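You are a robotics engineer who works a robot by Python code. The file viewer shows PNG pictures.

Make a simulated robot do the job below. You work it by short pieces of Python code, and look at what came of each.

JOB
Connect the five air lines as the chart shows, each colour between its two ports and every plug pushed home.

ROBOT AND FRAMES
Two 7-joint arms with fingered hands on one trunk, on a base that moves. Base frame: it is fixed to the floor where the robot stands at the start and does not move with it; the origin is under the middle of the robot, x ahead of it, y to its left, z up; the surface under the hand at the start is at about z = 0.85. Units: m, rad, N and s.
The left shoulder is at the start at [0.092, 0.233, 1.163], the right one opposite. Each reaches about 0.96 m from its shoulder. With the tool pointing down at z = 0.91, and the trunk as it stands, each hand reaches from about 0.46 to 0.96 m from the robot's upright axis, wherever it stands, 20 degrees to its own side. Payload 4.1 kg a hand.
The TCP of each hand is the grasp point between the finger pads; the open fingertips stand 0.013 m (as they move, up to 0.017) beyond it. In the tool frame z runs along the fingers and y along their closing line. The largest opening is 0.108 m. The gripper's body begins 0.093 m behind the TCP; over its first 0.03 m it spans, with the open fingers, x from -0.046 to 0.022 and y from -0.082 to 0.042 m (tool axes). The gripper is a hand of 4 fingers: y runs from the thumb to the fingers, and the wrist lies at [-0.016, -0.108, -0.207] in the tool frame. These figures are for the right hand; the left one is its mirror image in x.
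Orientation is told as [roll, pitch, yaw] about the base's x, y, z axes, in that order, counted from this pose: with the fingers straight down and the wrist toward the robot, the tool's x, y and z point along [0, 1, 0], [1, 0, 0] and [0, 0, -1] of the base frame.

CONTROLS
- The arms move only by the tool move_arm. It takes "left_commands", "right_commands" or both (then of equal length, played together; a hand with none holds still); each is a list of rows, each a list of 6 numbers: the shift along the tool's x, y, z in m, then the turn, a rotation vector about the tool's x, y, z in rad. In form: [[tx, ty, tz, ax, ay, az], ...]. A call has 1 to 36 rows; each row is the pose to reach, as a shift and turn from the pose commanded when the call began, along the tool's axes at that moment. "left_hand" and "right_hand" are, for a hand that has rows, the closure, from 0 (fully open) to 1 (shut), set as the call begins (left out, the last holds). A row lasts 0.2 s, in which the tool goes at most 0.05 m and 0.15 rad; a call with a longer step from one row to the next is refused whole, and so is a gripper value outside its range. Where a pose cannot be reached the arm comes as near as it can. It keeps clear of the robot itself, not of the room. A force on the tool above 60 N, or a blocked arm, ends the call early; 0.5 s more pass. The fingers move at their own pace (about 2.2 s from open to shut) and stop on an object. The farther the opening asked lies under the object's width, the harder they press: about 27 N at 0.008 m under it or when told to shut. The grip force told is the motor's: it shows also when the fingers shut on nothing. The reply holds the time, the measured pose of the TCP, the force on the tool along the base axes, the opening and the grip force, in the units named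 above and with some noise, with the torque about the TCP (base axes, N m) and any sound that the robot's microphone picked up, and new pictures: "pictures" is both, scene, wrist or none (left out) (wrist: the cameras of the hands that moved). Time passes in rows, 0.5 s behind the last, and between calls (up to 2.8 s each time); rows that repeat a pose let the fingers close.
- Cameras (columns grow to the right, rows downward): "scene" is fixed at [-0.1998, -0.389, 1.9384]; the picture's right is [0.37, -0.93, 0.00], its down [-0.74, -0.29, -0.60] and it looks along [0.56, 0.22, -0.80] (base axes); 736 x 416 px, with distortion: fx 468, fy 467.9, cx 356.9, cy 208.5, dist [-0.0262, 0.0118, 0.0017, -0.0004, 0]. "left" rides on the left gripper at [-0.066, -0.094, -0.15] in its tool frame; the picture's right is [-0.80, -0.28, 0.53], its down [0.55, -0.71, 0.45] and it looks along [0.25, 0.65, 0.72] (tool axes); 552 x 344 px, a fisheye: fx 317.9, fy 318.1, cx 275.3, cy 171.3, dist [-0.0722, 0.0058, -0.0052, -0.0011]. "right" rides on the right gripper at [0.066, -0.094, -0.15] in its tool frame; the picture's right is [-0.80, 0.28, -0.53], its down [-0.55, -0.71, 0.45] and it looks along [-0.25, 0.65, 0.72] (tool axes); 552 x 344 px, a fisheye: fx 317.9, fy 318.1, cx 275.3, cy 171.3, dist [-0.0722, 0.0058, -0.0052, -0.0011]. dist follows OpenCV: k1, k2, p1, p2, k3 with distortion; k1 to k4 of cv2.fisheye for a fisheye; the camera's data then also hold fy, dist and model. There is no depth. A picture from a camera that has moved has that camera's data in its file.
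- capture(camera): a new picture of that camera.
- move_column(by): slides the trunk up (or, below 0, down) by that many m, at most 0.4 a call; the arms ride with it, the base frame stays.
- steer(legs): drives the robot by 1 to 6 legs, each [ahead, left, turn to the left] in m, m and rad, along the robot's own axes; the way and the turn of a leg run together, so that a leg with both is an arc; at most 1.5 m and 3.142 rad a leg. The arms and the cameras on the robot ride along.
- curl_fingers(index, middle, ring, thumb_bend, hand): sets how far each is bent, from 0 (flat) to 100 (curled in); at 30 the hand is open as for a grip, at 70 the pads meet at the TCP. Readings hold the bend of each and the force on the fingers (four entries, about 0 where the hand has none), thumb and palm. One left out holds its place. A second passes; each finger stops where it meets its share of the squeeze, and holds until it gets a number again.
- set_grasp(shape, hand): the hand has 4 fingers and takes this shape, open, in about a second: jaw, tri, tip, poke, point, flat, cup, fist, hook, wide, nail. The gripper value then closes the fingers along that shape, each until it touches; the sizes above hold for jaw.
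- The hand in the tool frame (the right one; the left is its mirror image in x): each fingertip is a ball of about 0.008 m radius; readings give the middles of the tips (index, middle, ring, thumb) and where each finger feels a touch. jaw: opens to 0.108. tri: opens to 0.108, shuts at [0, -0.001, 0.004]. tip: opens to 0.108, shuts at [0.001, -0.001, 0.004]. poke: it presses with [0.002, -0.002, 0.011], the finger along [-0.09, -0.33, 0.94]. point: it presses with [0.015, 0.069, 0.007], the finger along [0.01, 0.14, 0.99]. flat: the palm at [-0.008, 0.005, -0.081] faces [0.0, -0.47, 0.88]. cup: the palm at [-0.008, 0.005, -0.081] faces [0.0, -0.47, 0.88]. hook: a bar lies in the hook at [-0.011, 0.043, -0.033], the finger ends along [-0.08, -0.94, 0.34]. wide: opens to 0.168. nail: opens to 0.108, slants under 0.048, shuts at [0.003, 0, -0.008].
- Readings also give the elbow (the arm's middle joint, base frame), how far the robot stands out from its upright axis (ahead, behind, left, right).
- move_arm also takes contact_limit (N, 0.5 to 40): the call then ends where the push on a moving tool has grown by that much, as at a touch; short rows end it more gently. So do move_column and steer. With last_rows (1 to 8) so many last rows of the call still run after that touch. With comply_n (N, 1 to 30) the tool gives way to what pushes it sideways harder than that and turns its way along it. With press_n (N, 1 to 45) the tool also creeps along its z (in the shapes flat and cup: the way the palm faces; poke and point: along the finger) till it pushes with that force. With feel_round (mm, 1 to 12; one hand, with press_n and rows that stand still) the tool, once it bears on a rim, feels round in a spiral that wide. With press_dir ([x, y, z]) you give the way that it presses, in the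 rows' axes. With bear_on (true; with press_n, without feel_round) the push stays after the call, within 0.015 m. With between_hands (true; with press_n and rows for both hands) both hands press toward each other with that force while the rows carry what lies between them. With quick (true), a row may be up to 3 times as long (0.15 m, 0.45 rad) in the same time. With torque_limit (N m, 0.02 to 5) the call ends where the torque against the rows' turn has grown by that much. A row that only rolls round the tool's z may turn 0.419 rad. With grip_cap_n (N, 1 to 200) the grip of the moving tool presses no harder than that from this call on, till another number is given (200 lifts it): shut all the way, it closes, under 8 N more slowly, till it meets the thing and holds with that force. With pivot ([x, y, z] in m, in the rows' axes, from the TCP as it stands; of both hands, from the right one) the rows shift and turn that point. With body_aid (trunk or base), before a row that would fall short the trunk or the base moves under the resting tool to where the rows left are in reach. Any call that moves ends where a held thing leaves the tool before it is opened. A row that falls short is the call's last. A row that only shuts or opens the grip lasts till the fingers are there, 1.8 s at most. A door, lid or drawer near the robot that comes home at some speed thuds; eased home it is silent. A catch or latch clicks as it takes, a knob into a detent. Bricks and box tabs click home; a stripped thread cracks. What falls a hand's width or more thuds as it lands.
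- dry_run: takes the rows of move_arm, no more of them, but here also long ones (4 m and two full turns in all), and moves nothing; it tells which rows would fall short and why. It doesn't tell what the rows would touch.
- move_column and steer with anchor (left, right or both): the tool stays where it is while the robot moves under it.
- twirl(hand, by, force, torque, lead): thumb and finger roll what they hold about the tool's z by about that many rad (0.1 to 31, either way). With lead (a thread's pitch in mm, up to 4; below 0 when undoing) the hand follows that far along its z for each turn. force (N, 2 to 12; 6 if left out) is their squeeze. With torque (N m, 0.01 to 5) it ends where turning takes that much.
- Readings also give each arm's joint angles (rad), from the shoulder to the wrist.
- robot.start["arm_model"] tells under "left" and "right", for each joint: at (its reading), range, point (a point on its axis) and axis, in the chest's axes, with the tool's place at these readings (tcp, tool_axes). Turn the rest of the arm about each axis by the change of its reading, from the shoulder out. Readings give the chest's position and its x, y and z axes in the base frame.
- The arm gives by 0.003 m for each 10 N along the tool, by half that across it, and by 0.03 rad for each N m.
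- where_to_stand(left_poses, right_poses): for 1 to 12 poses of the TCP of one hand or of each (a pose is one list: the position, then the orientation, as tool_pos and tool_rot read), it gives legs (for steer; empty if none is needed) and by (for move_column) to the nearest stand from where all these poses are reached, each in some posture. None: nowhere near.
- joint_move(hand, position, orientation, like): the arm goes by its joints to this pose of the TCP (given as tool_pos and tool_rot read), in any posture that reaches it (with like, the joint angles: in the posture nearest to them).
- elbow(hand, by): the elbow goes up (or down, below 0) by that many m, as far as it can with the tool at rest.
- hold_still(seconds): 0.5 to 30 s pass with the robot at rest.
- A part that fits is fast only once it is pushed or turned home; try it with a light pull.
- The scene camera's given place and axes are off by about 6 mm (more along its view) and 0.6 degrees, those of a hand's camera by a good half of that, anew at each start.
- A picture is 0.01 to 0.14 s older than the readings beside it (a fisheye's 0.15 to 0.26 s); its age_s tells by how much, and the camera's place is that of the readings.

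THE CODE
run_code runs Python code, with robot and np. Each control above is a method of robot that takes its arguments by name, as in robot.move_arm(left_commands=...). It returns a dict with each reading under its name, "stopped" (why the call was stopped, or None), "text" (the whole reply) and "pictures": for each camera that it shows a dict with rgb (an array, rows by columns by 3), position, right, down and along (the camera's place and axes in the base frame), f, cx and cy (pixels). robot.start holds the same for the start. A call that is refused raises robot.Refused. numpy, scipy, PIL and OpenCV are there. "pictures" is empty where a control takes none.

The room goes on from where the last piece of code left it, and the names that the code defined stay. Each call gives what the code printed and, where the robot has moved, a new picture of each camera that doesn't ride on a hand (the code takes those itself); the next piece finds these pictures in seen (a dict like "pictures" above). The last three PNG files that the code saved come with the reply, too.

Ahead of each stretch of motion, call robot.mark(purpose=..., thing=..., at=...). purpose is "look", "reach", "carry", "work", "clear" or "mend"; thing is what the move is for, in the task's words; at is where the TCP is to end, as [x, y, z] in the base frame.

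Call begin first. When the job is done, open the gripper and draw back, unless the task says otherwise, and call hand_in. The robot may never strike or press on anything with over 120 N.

Request:
begin()

```text
The code runs in /workdir/runs/start0.
t: 0.0
left_tool_pos: [0.6455, 0.195, 1.2306]
left_tool_rot: [-0.001, 0.0, 0.0]
left_wrist_force: [-0.9, -0.3, -0.9]
left_wrist_torque: [-0.02, 0.0, 0.0]
left_width: 0.1078
left_grip_force: 0.1
left_shape: jaw
left_bend: [30.0, 30.0, 30.0, 30.0]
left_finger forces: [0.0, 0.0, 0.0, 0.0, 0.0, 0.0]
left_fingertips: [[-0.009, 0.0611, 0.0044], [0.0098, 0.061, 0.0038], [0.0284, 0.0613, 0.0], [0.0071, -0.0606, 0.0019]]
left_joint angles: [1.52, 1.014, -0.717, 1.911, 1.299, -1.833, 1.105]
left_elbow: [0.3967, 0.453, 1.2409]
right_tool_pos: [0.5914, -0.3241, 1.16]
right_tool_rot: [0.002, 0.001, 0.0]
right_wrist_force: [-0.7, -0.2, -0.4]
right_wrist_torque: [0.03, 0.0, 0.03]
right_width: 0.1079
right_grip_force: 0.3
right_shape: jaw
right_bend: [30.0, 30.0, 30.0, 30.0]
right_finger forces: [0.0, 0.1, 0.0, 0.0, 0.0, 0.0]
right_fingertips: [[0.0087, 0.0609, 0.0048], [-0.01, 0.0617, 0.0041], [-0.0282, 0.0618, -0.0001], [-0.0072, -0.0601, 0.0013]]
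right_joint angles: [1.312, 1.433, -0.693, 1.761, -1.698, 1.527, -2.501]
right_elbow: [0.2729, -0.5619, 1.2365]
trunk travel left (down, up): [-0.65, 0.29]
robot x, y, heading: [0.0026, 0.0013, -0.001]
stands out: [0.728, 0.289, 0.533, 0.639]
chest position: [0.0042, -0.0009, 1.1441]
chest axes: [[1.0, 0.0, -0.0041], [0.0, 1.0, 0.0007], [0.0041, -0.0007, 1.0]]
at 0 s; pictures: scene
```

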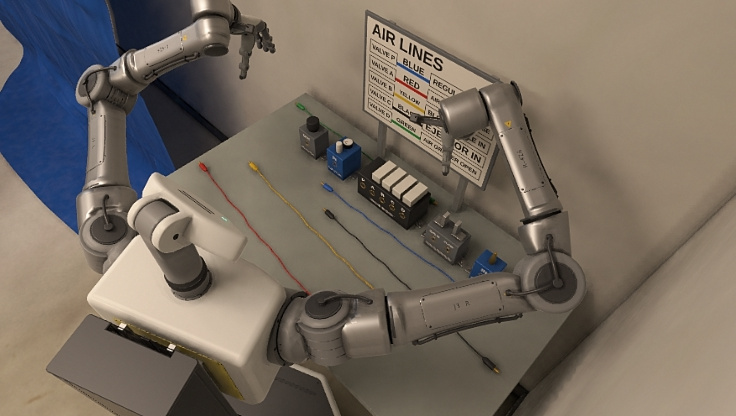

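```python
from PIL import Image
import cv2, json
print(robot.start.keys())
P={}
for c in ['scene','left','right']:
    r=robot.capture(camera=c)
    p=r['pictures'][c]; P[c]=p
    print(c,{k:v for k,v in p.items() if k!='rgb'})
    im=Image.fromarray(p['rgb']); im.resize((im.width*2,im.height*2),Image.LANCZOS).save(f'{c}.png')
print(robot.start['arm_model'])
```

```text
dict_keys(['stopped', 'text', 't', 'left_tool_pos', 'left_tool_rot', 'left_wrist_force', 'left_wrist_torque', 'left_width', 'left_grip_force', 'left_shape', 'left_bend', 'left_finger forces', 'left_fingertips', 'left_joint angles', 'left_elbow', 'right_tool_pos', 'right_tool_rot', 'right_wrist_force', 'right_wrist_torque', 'right_width', 'right_grip_force', 'right_shape', 'right_bend', 'right_finger forces', 'right_fingertips', 'right_joint angles', 'right_elbow', 'trunk travel left (down, up)', 'robot x, y, heading', 'stands out', 'chest position', 'chest axes', 'pictures', 'arm_model'])
scene {'position': array([-0.1998, -0.389 ,  1.9384]), 'right': array([ 0.3674, -0.9301,  0.    ]), 'down': array([-0.7409, -0.2926, -0.6046]), 'along': array([ 0.5623,  0.2221, -0.7965]), 'f': 468.0, 'cx': 356.9, 'cy': 208.5, 'fy': 467.9, 'dist': array([-0.0262,  0.0118,  0.0017, -0.0004,  0.    ]), 'model': 'radial', 'age_s': 0.032}
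left {'position': array([0.5525, 0.1296, 1.3807]), 'right': array([-0.2842, -0.7965, -0.5338]), 'down': array([-0.7061,  0.5504, -0.4455]), 'along': array([ 0.6486,  0.2503, -0.7188]), 'f': 317.9, 'cx': 275.3, 'cy': 171.3, 'fy': 318.1, 'dist': array([-0.0722,  0.0058, -0.0052, -0.0011]), 'model': 'fisheye', 'age_s': 0.19}
right {'position': array([ 0.4962, -0.2586,  1.3112]), 'right': array([ 0.2843, -0.7984,  0.5307]), 'down': array([-0.7052, -0.5492, -0.4484]), 'along': array([ 0.6494, -0.2468, -0.7192]), 'f': 317.9, 'cx': 275.3, 'cy': 171.3, 'fy': 318.1, 'dist': array([-0.0722,  0.0058, -0.0052, -0.0011]), 'model': 'fisheye', 'age_s': 0.191}
{'left': {'at': [1.52018, 1.01456, -0.71681, 1.91079, 1.29887, -1.8319, 1.10497], 'range': [[-1.15192, 2.96706], [-0.40143, 2.56563], [-2.56563, 2.56563], [0.03491, 2.51327], [-2.86234, 2.86234], [-2.00713, 2.00713], [-3.00197, 3.00197]], 'point': [[0.0653, 0.1664, 0.0005], [0.0869, 0.2339, 0.0202], [0.1735, 0.3071, 0.0386], [0.3902, 0.4563, 0.0989], [0.4374, 0.3768, 0.159], [0.5258, 0.2124, 0.2997], [0.5592, 0.2124, 0.2561]], 'axis': [[0.0012, -0.9555, -0.2949], [0.0467, -0.2945, 0.9545], [-0.7537, -0.6375, -0.1598], [0.4635, -0.3433, -0.8169], [-0.1878, 0.8629, -0.4692], [-0.7096, -0.4495, -0.5426], [-0.6076, 0.0004, 0.7942]], 'slides': [False, False, False, False, False, False, False], 'tcp': [0.6355, 0.1961, 0.0936], 'tool_axes': [[-0.0001, 1.0, -0.0006], [1.0, 0.0001, 0.0073], [0.0073, -0.0006, -1.0]]}, 'right': {'at': [1.31301, 1.43292, -0.69359, 1.76051, -1.69803, 1.52699, -2.50175], 'range': [[-1.15192, 2.96706], [-0.40143, 2.56563], [-2.56563, 2.56563], [0.03491, 2.51327], [-2.86234, 2.86234], [-2.00713, 2.00713], [-3.00197, 3.00197]], 'point': [[0.0653, -0.1649, 0.0007], [0.0862, -0.2337, 0.0163], [0.1333, -0.3367, 0.0354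], [0.2668, -0.5634, 0.0956], [0.354, -0.5256, 0.1514], [0.4719, -0.3393, 0.2292], [0.5053, -0.3393, 0.1855]], 'axis': [[-0.0012, -0.9551, 0.2962], [-0.2511, -0.2864, -0.9246], [0.4094, -0.897, 0.1666], [-0.5139, -0.0758, 0.8545], [0.6632, 0.5967, 0.4517], [-0.4745, 0.802, -0.3628], [0.6073, -0.0001, -0.7945]], 'slides': [False, False, False, False, False, False, False], 'tcp': [0.5816, -0.3232, 0.023], 'tool_axes': [[-0.0002, 1.0, -0.0003], [1.0, 0.0002, 0.0068], [0.0068, -0.0003, -1.0]]}}
at 0 s; pictures: scene.png, left.png, right.png
```

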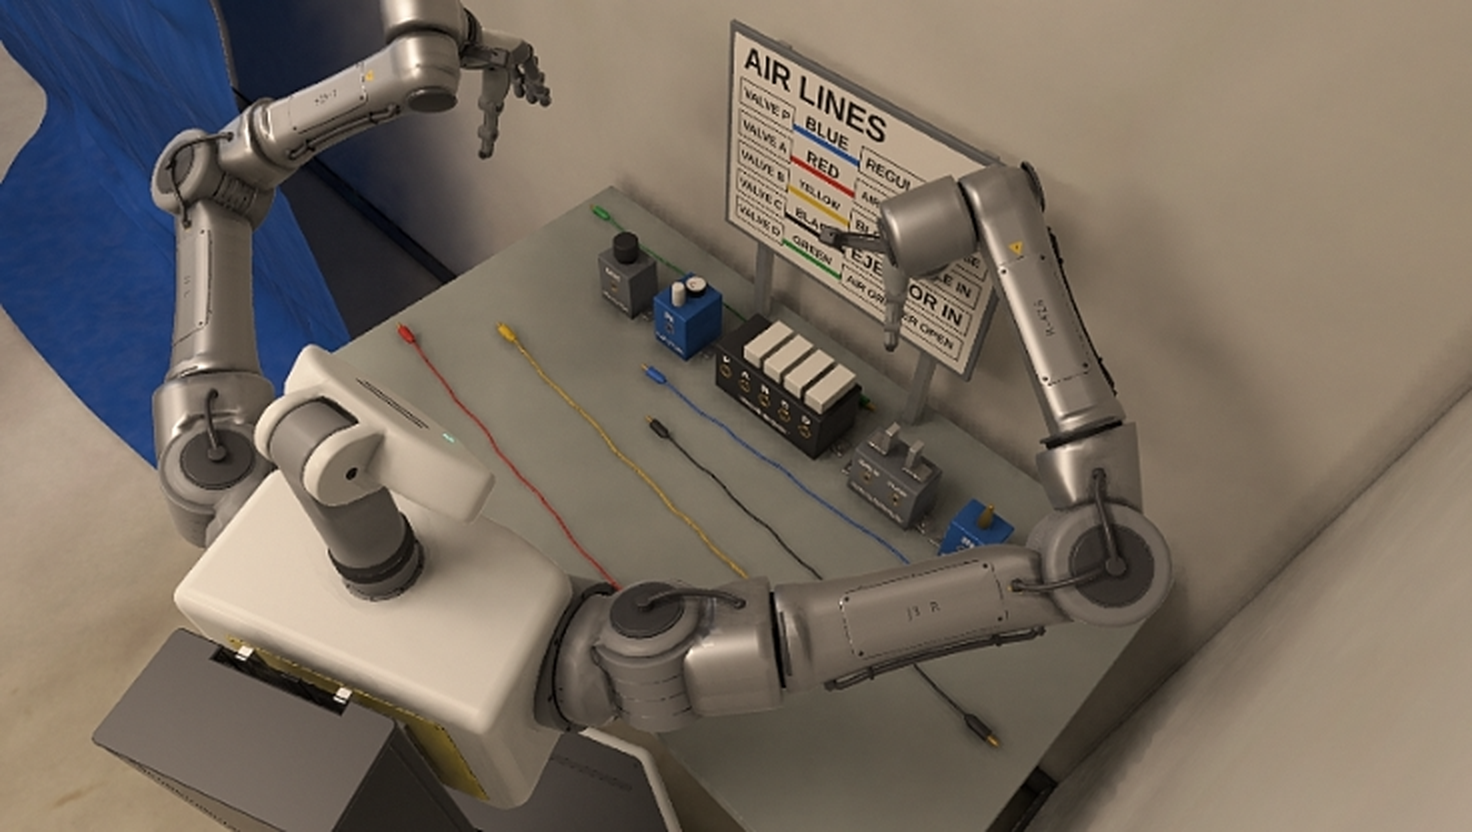

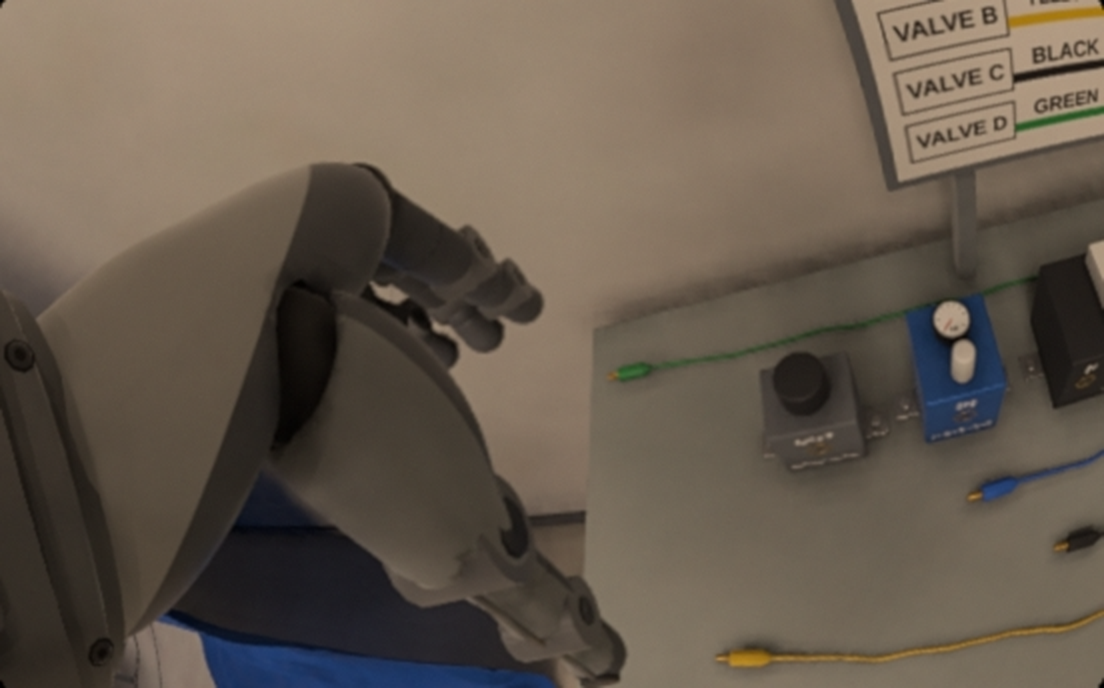

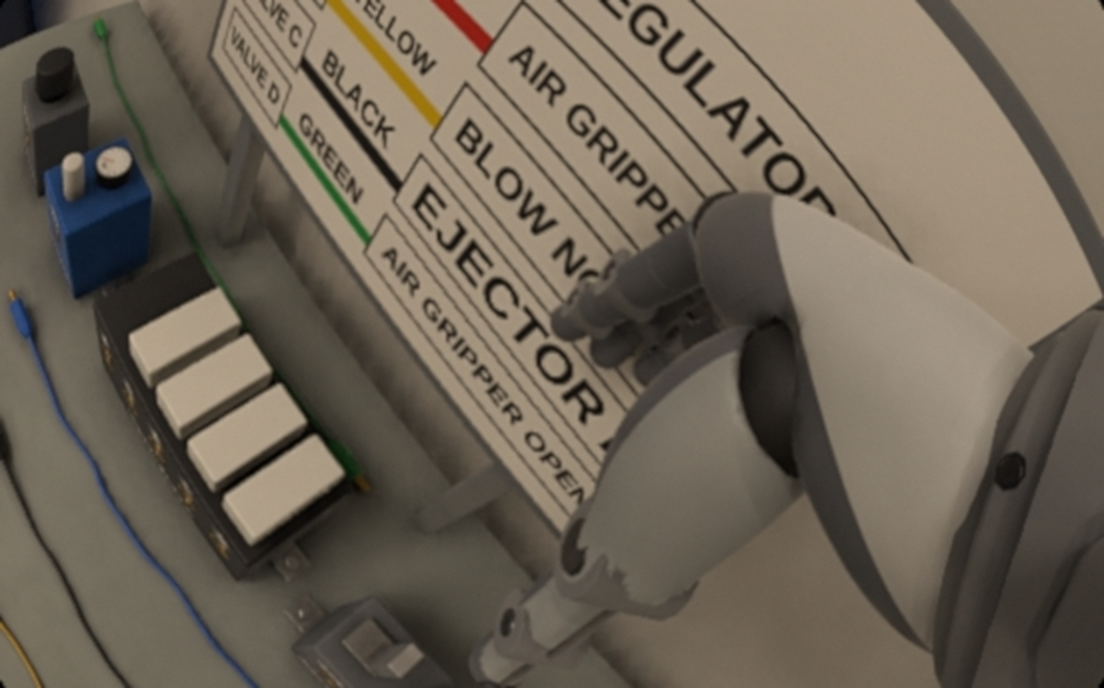

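```python
import numpy as np
from scipy.spatial.transform import Rotation as Rot
from scipy.optimize import least_squares
np.set_printoptions(precision=4,suppress=True,linewidth=160)
def KD(p):
    return np.array([[p['f'],0,p['cx']],[0,p.get('fy',p['f']),p['cy']],[0,0,1.]]),np.array(p['dist'],float)
def camR(p):
    M=np.array([p['right'],p['down'],p['along']],float).T
    U,S,Vt=np.linalg.svd(M); return U@Vt
def ray(p,u,v):
    K,D=KD(p); pt=np.array([[[u,v]]],float)
    n=(cv2.fisheye.undistortPoints(pt,K,D) if p['model']=='fisheye' else cv2.undistortPoints(pt,K,D)).ravel()
    d=camR(p)@np.array([n[0],n[1],1.]); return np.array(p['position'],float),d/np.linalg.norm(d)
def onz(p,u,v,z):
    o,d=ray(p,u,v); return o+d*(z-o[2])/d[2]
def proj(p,X):
    X=np.atleast_2d(np.array(X,float)); K,D=KD(p)
    c=(X-np.array(p['position']))@camR(p)
    if p['model']=='fisheye':
        r=np.hypot(c[:,0],c[:,1])+1e-12; th=np.arctan2(r,c[:,2])
        td=th*(1+D[0]*th**2+D[1]*th**4+D[2]*th**6+D[3]*th**8)
        return np.c_[K[0,0]*td*c[:,0]/r+K[0,2],K[1,1]*td*c[:,1]/r+K[1,2]]
    return cv2.projectPoints(c.reshape(-1,1,3),np.zeros(3),np.zeros(3),K,D)[0].reshape(-1,2)
def tri(obs):
    A=np.zeros((3,3));b=np.zeros(3)
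    for p,u,v in obs:
        o,d=ray(p,u,v); M=np.eye(3)-np.outer(d,d); A+=M;b+=M@o
    X=np.linalg.solve(A,b)
    return X,[np.round(proj(p,X)[0]-[u,v],1).tolist() for p,u,v in obs]
def avg(cam,n=6):
    ims=[];
    for i in range(n):
        p=robot.capture(camera=cam)['pictures'][cam]; ims.append(p['rgb'].astype(np.float32))
    q=dict(p); q['rgb']=np.mean(ims,0); return q
def crop(p,box,s,name,gain=1.0,grid=True,gamma=1.0,marks=None):
    x0,y0,x1,y1=box
    a=np.clip(np.asarray(p['rgb'],np.float32)*gain/255,0,1)**gamma*255
    M=np.array([[s,0,-(x0-0.5)*s-0.5],[0,s,-(y0-0.5)*s-0.5]],float)
    im=cv2.warpAffine(a,M,(int((x1-x0)*s),int((y1-y0)*s)),flags=cv2.INTER_CUBIC)
    im=np.ascontiguousarray(np.clip(im,0,255).astype(np.uint8))
    if grid:
        st=10 if s>=5 else (20 if s>=3 else 50)
        for x in range(int(np.ceil(x0/st))*st,x1,st):
            X=int(round((x-x0+0.5)*s-0.5)); cv2.line(im,(X,0),(X,8),(255,255,0),1); cv2.putText(im,str(x),(X-12,20),0,0.4,(255,255,0),1)
        for y in range(int(np.ceil(y0/st))*st,y1,st):
            Y=int(round((y-y0+0.5)*s-0.5)); cv2.line(im,(0,Y),(8,Y),(255,255,0),1); cv2.putText(im,str(y),(10,Y+4),0,0.4,(255,255,0),1)
    if marks is not None:
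        for u,v in marks:
            cv2.drawMarker(im,(int(round((u-x0+0.5)*s-0.5)),int(round((v-y0+0.5)*s-0.5))),(0,255,255),cv2.MARKER_CROSS,9,1)
    Image.fromarray(im).save(name)
S0=avg('scene',12); L0=avg('left',8); R0=avg('right',8)
crop(S0,(280,85,440,240),7,'a.png',1.3)
crop(S0,(380,170,530,290),8,'b.png',1.3)
crop(L0,(290,140,552,344),5,'c.png',1.6)
```

```text
at 0 s; pictures: a.png, b.png, c.png
```

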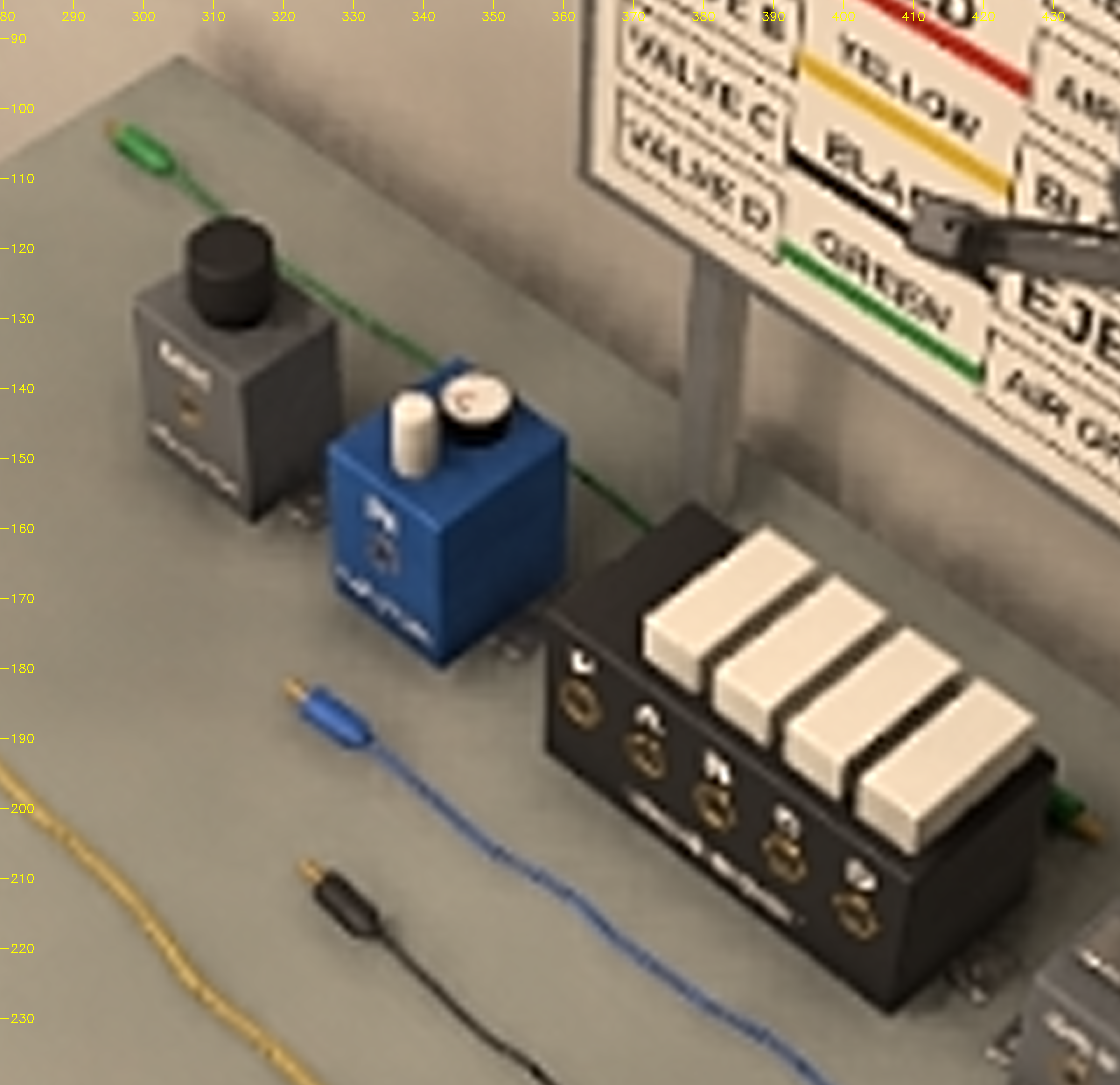

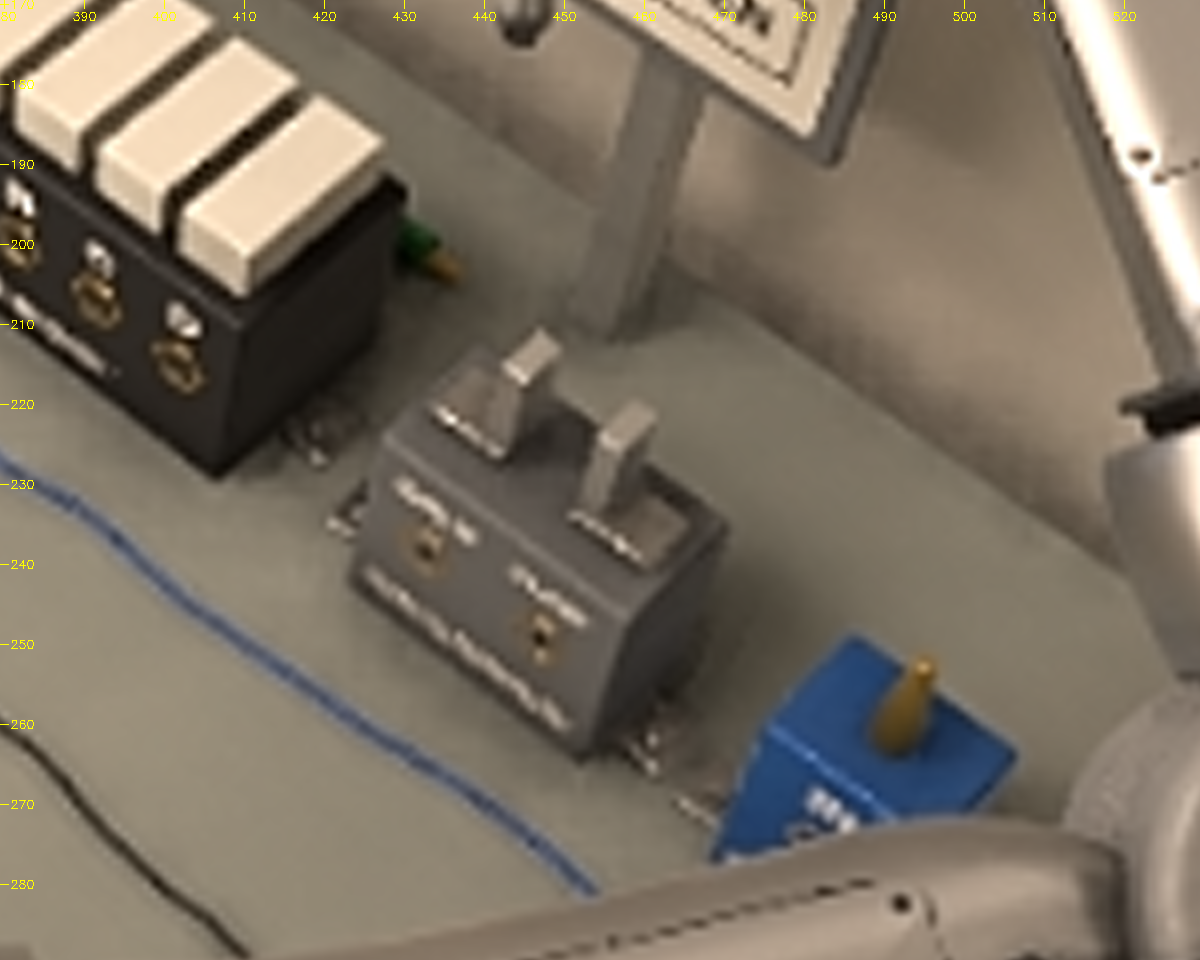

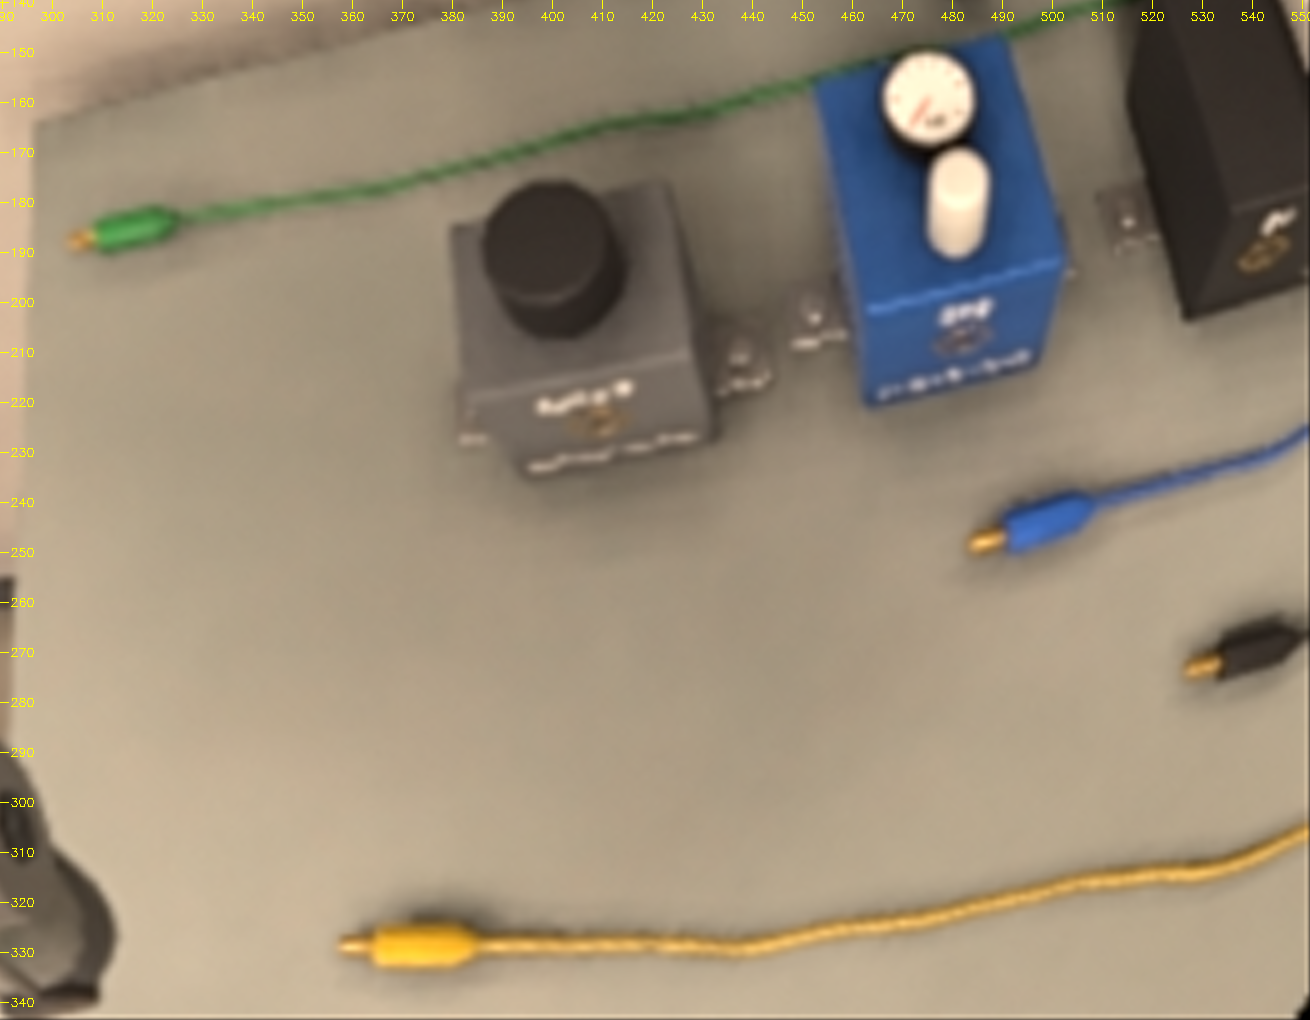

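```python
def px(box,s,X,Y): return (X+0.5)/s+box[0]-0.5,(Y+0.5)/s+box[1]-0.5
A=(280,85,440,240);B=(380,170,530,290);C=(290,140,552,344)
pairs={'green tip':((108,125),(68,242)),'green body':((143,150),(132,229)),'blue tip':((286,684),(968,547)),'blue body':((335,718),(1050,523)),'black tip':((302,865),(1186,672)),'reg port':((190,408),(598,421)),'ej port':((382,552),(962,340)),'P':((581,703),(1263,253)),'ej corner L bot':((333,583),(866,408)),'ej corner R bot':((442,668),(1040,372)),'ej top L':((328,448),(865,310)),'ej top R':((441,530),(1063,260)),'table corner':((180,58),(35,122)),'valve bl':((547,750),(1186,320))}
for k,(a,c) in pairs.items():
    print(k,*tri([(S0,*px(A,7,*a)),(L0,*px(C,5,*c))]))
def topview(p,z,name,xr=(0.25,1.05),yr=(-0.7,0.5),res=0.001,gain=1.3):
    xs=np.arange(xr[1],xr[0],-res); ys=np.arange(yr[1],yr[0],-res)
    Y,X=np.meshgrid(ys,xs); pts=np.c_[X.ravel(),Y.ravel(),np.full(X.size,z)]
    uv=proj(p,pts).astype(np.float32).reshape(*X.shape,2)
    im=cv2.remap(np.asarray(p['rgb'],np.float32),uv[...,0],uv[...,1],cv2.INTER_CUBIC)
    im=np.ascontiguousarray(np.clip(im*gain,0,255).astype(np.uint8))
    st=0.1 if res>=0.0007 else 0.02
    for x in np.arange(np.ceil(xr[0]/st)*st,xr[1],st):
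        r=int(round((xr[1]-x)/res)); cv2.line(im,(0,r),(12,r),(255,255,0),1); cv2.putText(im,f'{x:.2f}',(14,r+4),0,0.4,(255,255,0),1)
    for y in np.arange(np.ceil(yr[0]/st)*st,yr[1],st):
        c=int(round((yr[1]-y)/res)); cv2.line(im,(c,0),(c,12),(255,255,0),1); cv2.putText(im,f'{y:.2f}',(c-14,24),0,0.4,(255,255,0),1)
    Image.fromarray(im).save(name)
topview(S0,0.85,'a.png')
topview(R0,0.85,'b.png')
topview(L0,0.85,'c.png')
```

```text
green tip [0.9127 0.2693 0.8777] [[3.1, -2.3], [-0.4, 6.7]]
green body [0.8967 0.2421 0.8832] [[3.1, -2.4], [-0.2, 6.9]]
blue tip [0.6213 0.0426 0.8629] [[3.5, -1.7], [-1.7, 7.2]]
blue body [0.6092 0.0143 0.8662] [[3.4, -1.8], [-1.5, 7.1]]
black tip [ 0.5349 -0.0035  0.8607] [[3.6, -1.6], [-2.0, 7.0]]
reg port [0.7192 0.1301 0.9083] [[3.5, -1.9], [-1.5, 7.8]]
ej port [0.6685 0.017  0.911 ] [[3.1, -2.1], [-0.8, 7.5]]
P [ 0.6224 -0.0908  0.9092] [[2.9, -2.2], [-0.3, 6.9]]
ej corner L bot [0.6826 0.0476 0.8642] [[3.3, -2.0], [-1.1, 7.2]]
ej corner R bot [ 0.6554 -0.0139  0.8613] [[2.8, -1.8], [-0.7, 6.1]]
ej top L [0.6835 0.0463 0.9494] [[3.3, -2.3], [-0.7, 8.4]]
ej top R [ 0.658  -0.0147  0.9478] [[2.9, -2.2], [-0.4, 7.6]]
table corner [0.9657 0.2562 0.886 ] [[2.6, -2.9], [0.9, 6.5]]
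valve bl [ 0.633  -0.0724  0.8582] [[3.0, -2.1], [-0.5, 6.7]]
at 0 s; pictures: a.png, b.png, c.png
```

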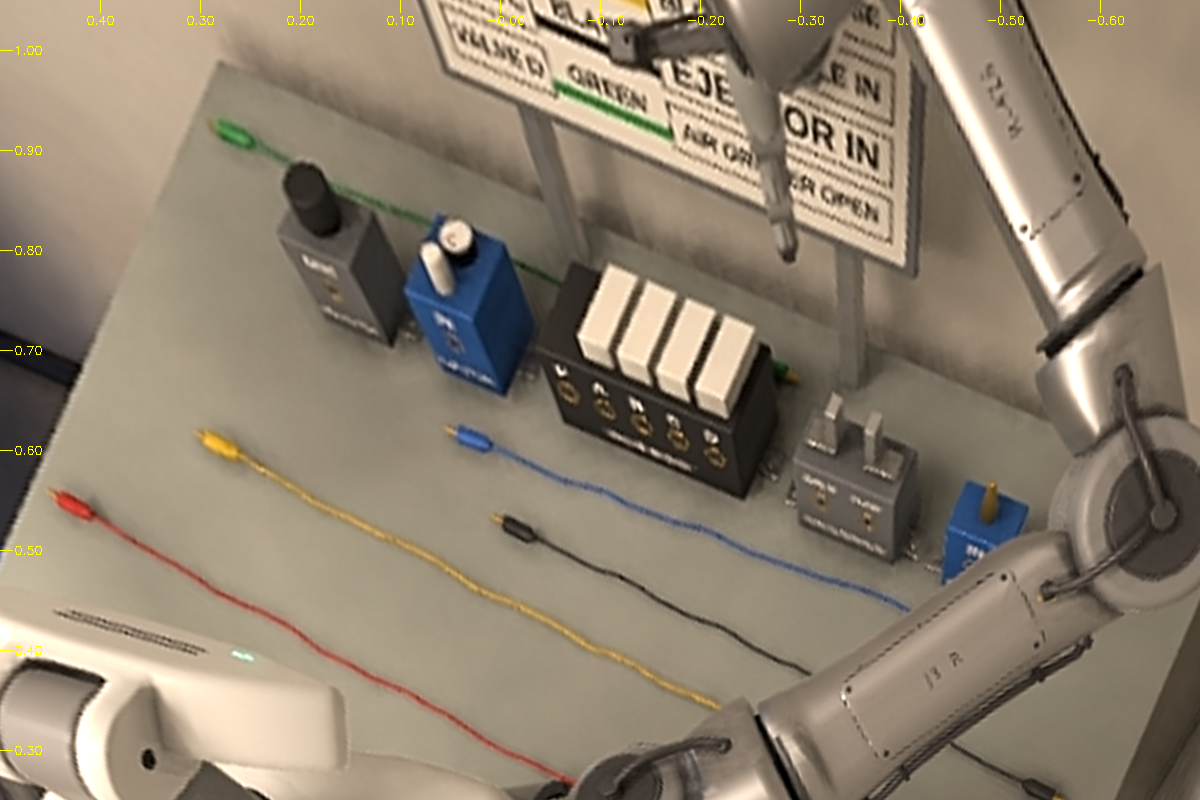

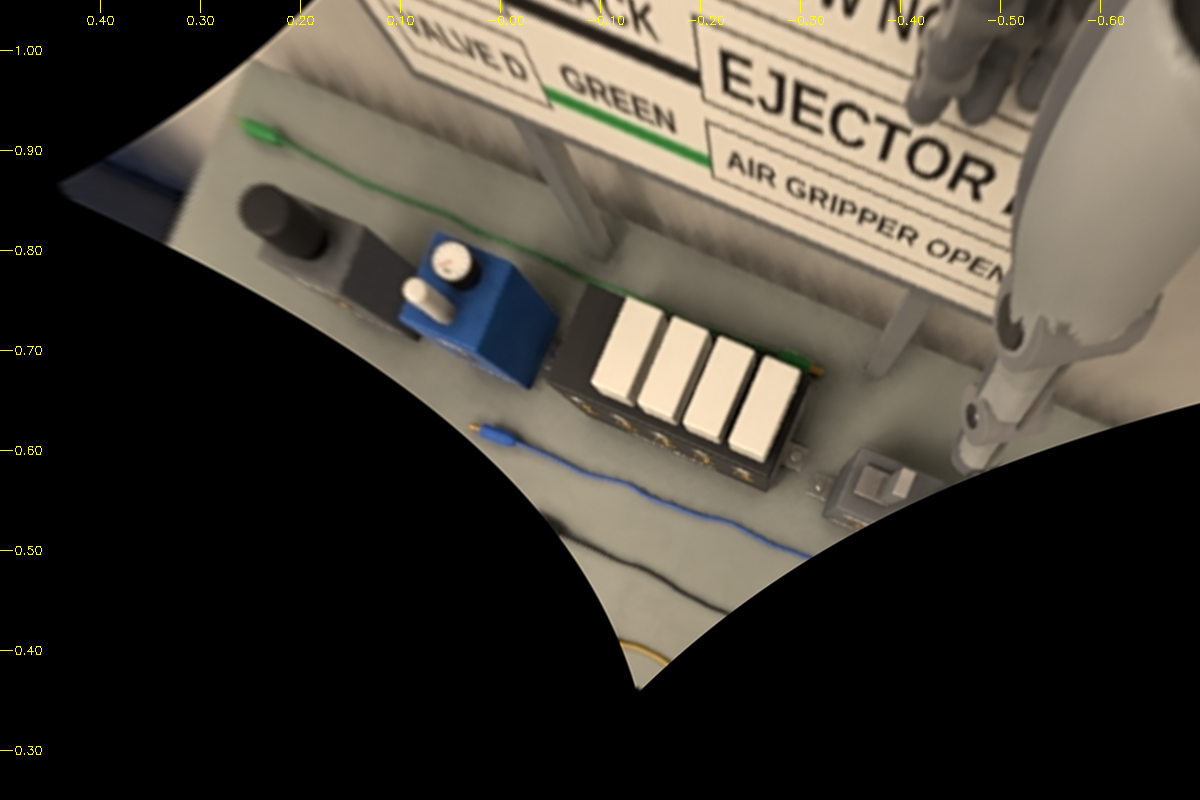

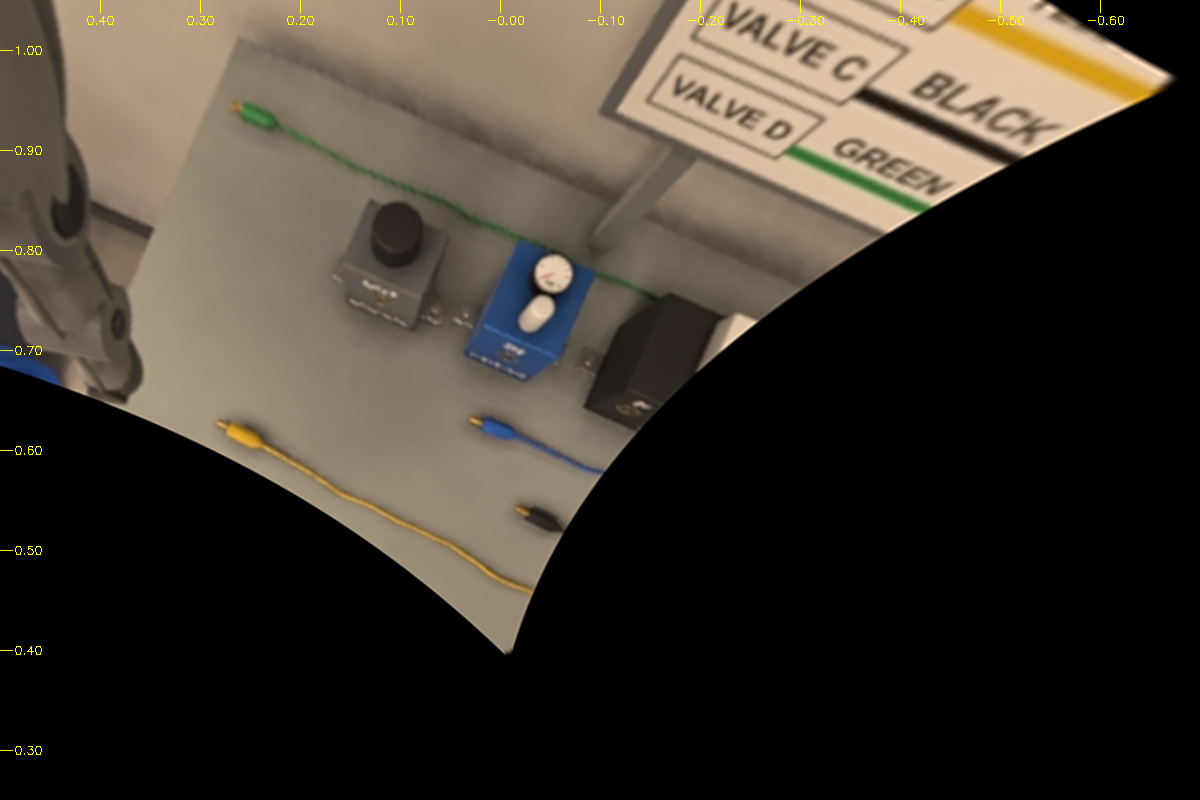

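```python
AM=robot.start['arm_model']
R_DOWN=np.array([[0,1,0],[1,0,0],[0,0,-1.]]).T
def rpy2R(r): return Rot.from_euler('xyz',r).as_matrix()@R_DOWN
def R2rpy(R): return Rot.from_matrix(R@R_DOWN.T).as_euler('xyz')
def rod(a,t):
    K=np.array([[0,-a[2],a[1]],[a[2],0,-a[0]],[-a[1],a[0],0]]); return np.eye(3)+np.sin(t)*K+(1-np.cos(t))*K@K
_M={h:dict(at=np.array(AM[h]['at']),rng=np.array(AM[h]['range']),pt=np.array(AM[h]['point']),ax=np.array([np.array(a)/np.linalg.norm(a) for a in AM[h]['axis']]),tcp=np.array(AM[h]['tcp']),R=np.array(AM[h]['tool_axes']).T) for h in ('left','right')}
def fk(h,q,chest=None,full=False):
    m=_M[h]
    if chest is None: chest=CH
    R=chest[1].copy(); t=chest[0].copy(); pts=[];axs=[]
    for i in range(7):
        pts.append(R@m['pt'][i]+t); axs.append(R@m['ax'][i])
        Ri=rod(m['ax'][i],q[i]-m['at'][i]); ti=m['pt'][i]-Ri@m['pt'][i]
        t=R@ti+t; R=R@Ri
    if full: return R@m['tcp']+t,R@m['R'],np.array(pts),np.array(axs)
    return R@m['tcp']+t,R@m['R']
def chest_of(r): return np.array(r['chest position']),np.array(r['chest axes']).T
CH=chest_of(robot.start)
for h in ('left','right'):
    p,R=fk(h,robot.start[h+'_joint angles']); print(p,R2rpy(R))
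def ik(h,p,R,q0,chest=None,it=80,center=0.15):
    m=_M[h]; q=np.array(q0,float); lo,hi=m['rng'].T; mid=(lo+hi)/2; half=(hi-lo)/2
    for k in range(it):
        pp,RR,pts,axs=fk(h,q,chest,True)
        e=np.r_[p-pp,0.3*Rot.from_matrix(R@RR.T).as_rotvec()]
        J=np.r_[np.cross(axs,pp-pts).T,0.3*axs.T]
        Ji=J.T@np.linalg.inv(J@J.T+1e-4*np.eye(6))
        n=(q-mid)/half
        dq=Ji@e+((np.eye(7)-Ji@J)@(-center*n**5) if k<it-12 else 0)
        s=np.abs(dq).max(); dq*=min(1,0.3/max(s,1e-9))
        q=np.clip(q+dq,lo,hi)
    pp,RR,pts,axs=fk(h,q,chest,True)
    return q,np.linalg.norm(p-pp),np.linalg.norm(Rot.from_matrix(R@RR.T).as_rotvec()),np.min(np.minimum(q-lo,hi-q)),pts[3]
TH=np.radians(-24); EA=np.array([np.cos(TH),np.sin(TH),0]); EL=np.array([-np.sin(TH),np.cos(TH),0]); EZ=np.array([0,0,1.])
def W(a,l,z): return a*EA+l*EL+z*EZ
def T(p): p=np.array(p); return np.array([p@EA,p@EL,p@EZ]).T
def ori(yaw,roll=0,pitch=0):
    # yaw relative to the table (deg); roll about tool x; pitch about tool y
    return rpy2R([0,0,TH+np.radians(yaw)])@rod(np.array([1.,0,0]),np.radians(roll))@rod(np.array([0,1.,0]),np.radians(pitch))
for uv in [(330,365),(405,416),(495,416),(575,315),(305,93),(170,172),(499,373),(486,362)]:
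    print(uv,T(onz(S0,*uv,0.85)))
rng=np.random.default_rng(0)
def best(h,p,R,chest=None,n=8):
    out=[]
    for i in range(n):
        q0=_M[h]['at'] if i==0 else rng.uniform(*_M[h]['rng'].T)
        q,e,er,mg,el=ik(h,p,R,q0,chest,60)
        if e<0.002 and er<0.02: out.append((round(mg,2),i,np.round(q,2),np.round(el,2)))
    out.sort(key=lambda x:-x[0]); return out
for h,yaw in (('left',90),('right',-90)):
  for l in (0.4,0.1,-0.28):
    for roll in (0,-20,20):
        o=best(h,W(0.59,l,0.9),ori(yaw,roll)); print(h,l,roll,o[:1], [x[0] for x in o if x[1]==0])
```

```text
[0.6399 0.195  1.2349] [ 0.0011 -0.0022  0.    ]
[ 0.5858 -0.3241  1.1642] [ 0.0008 -0.0023 -0.0002]
(330, 365) [ 0.1887 -0.1299  0.85  ]
(405, 416) [ 0.2301 -0.3279  0.85  ]
(495, 416) [ 0.3707 -0.4667  0.85  ]
(575, 315) [ 0.71   -0.4677  0.85  ]
(305, 93) [0.7869 0.6575 0.85  ]
(170, 172) [0.2387 0.6634 0.85  ]
(499, 373) [ 0.4547 -0.4178  0.85  ]
(486, 362) [ 0.4542 -0.3812  0.85  ]
left 0.4 0 [(np.float64(0.45), 7, array([ 1.72,  0.56, -1.78,  1.19, -1.75,  1.56, -1.02]), array([0.47, 0.28, 1.24]))] [np.float64(0.36)]
left 0.4 -20 [(np.float64(0.23), 0, array([ 1.74,  0.43, -1.96,  1.59,  1.28, -1.78,  2.64]), array([0.47, 0.24, 1.23]))] [np.float64(0.23)]
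left 0.4 20 [(np.float64(0.63), 5, array([ 1.68,  0.72, -1.74,  1.58,  1.57, -1.37,  2.33]), array([0.45, 0.34, 1.24]))] [np.float64(0.48)]
left 0.1 0 [(np.float64(0.33), 7, array([ 1.91, -0.03, -1.83,  0.9 , -1.44,  1.67, -0.78]), array([0.42, 0.05, 1.23]))] [np.float64(0.25)]
left 0.1 -20 [(np.float64(0.15), 0, array([ 2.01, -0.26, -1.99,  1.12,  1.81, -1.8 ,  2.71]), array([ 0.38, -0.02,  1.22]))] [np.float64(0.15)]
left 0.1 20 [(np.float64(0.58), 7, array([ 1.86,  0.17, -1.78,  1.08, -1.3 ,  1.42, -0.8 ]), array([0.45, 0.13, 1.24]))] [np.float64(0.25)]
left -0.28 0 [] []
left -0.28 -20 [] []
left -0.28 20 [] []
right 0.4 0 [] []
right 0.4 -20 [] []
right 0.4 20 [(np.float64(0.12), 6, array([ 1.59, -0.27, -0.64,  0.3 ,  0.78, -1.89,  2.76]), array([ 0.4 , -0.01,  1.13]))] []
right 0.1 0 [(np.float64(0.32), 6, array([ 1.8 ,  0.6 , -1.97,  1.36, -1.24,  1.69, -0.22]), array([ 0.46, -0.29,  1.26]))] [np.float64(0.31)]
right 0.1 -20 [(np.float64(0.1), 0, array([ 1.83,  0.35, -2.18,  1.11, -1.15,  1.91, -0.33]), array([ 0.47, -0.2 ,  1.24]))] [np.float64(0.1)]
right 0.1 20 [(np.float64(0.53), 2, array([ 1.68,  0.85, -1.76,  1.58, -1.36,  1.48, -0.17]), array([ 0.43, -0.39,  1.25]))] [np.float64(0.48)]
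right -0.28 0 [(np.float64(0.24), 0, array([ 1.36,  1.6 , -1.58,  1.95, -1.78,  1.77, -0.52]), array([ 0.22, -0.59,  1.24]))] [np.float64(0.24)]
right -0.28 -20 [(np.float64(0.16), 1, array([ 0.64, -0.24,  0.73,  1.88, -1.55, -1.66,  0.91]), array([ 0.3 , -0.14,  0.85]))] [np.float64(0.14)]
right -0.28 20 [(np.float64(0.51), 0, array([ 0.86,  1.78, -1.07,  1.93, -1.63,  1.5 , -0.73]), array([ 0.14, -0.61,  1.24]))] [np.float64(0.51)]
at 0 s; pictures: none, as the robot has not moved
```

```python
crop(S0,(180,300,600,416),3,'a.png',1.6,gamma=0.8)
crop(R0,(180,80,420,344),4,'b.png',1.7,marks=None)
for z in (0.2,0.3,0.4):
    print(z,[onz(S0,*uv,z) for uv in [(295,366),(322,377),(338,414)]])
def Rtool(r,h): return rpy2R(r[h+'_tool_rot'])
def tips_w(r,h): return np.array(r[h+'_tool_pos'])+np.array(r[h+'_fingertips'])@Rtool(r,h).T
st=robot.start
crop(R0,(200,120,360,344),5,'b.png',1.9,marks=proj(R0,tips_w(st,'right')))
crop(L0,(190,110,350,344),5,'c.png',1.9,marks=proj(L0,tips_w(st,'left')))
print(proj(S0,tips_w(st,'right')),proj(S0,tips_w(st,'left')))
r=robot.capture(camera='right'); print(r['text']); print(r.keys())
```

```text
0.2 [array([0.2589, 0.0397, 0.2   ]), array([ 0.2589, -0.0702,  0.2   ]), array([ 0.1622, -0.1749,  0.2   ])]
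0.3 [array([0.2325, 0.0151, 0.3   ]), array([ 0.2325, -0.0886,  0.3   ]), array([ 0.1414, -0.1872,  0.3   ])]
0.4 [array([ 0.2061, -0.0096,  0.4   ]), array([ 0.2061, -0.1069,  0.4   ]), array([ 0.1206, -0.1995,  0.4   ])]
[[458.8767 133.8148]
 [466.6489 135.4226]
 [474.4983 136.1124]
 [452.9822 169.5825]] [[278.8302  50.4106]
 [272.3235  48.6953]
 [265.8119  45.8487]
 [249.7635  75.4165]]
taken
dict_keys(['stopped', 'text', 'taken', 'pictures'])
at 0 s; pictures: a.png, b.png, c.png
```

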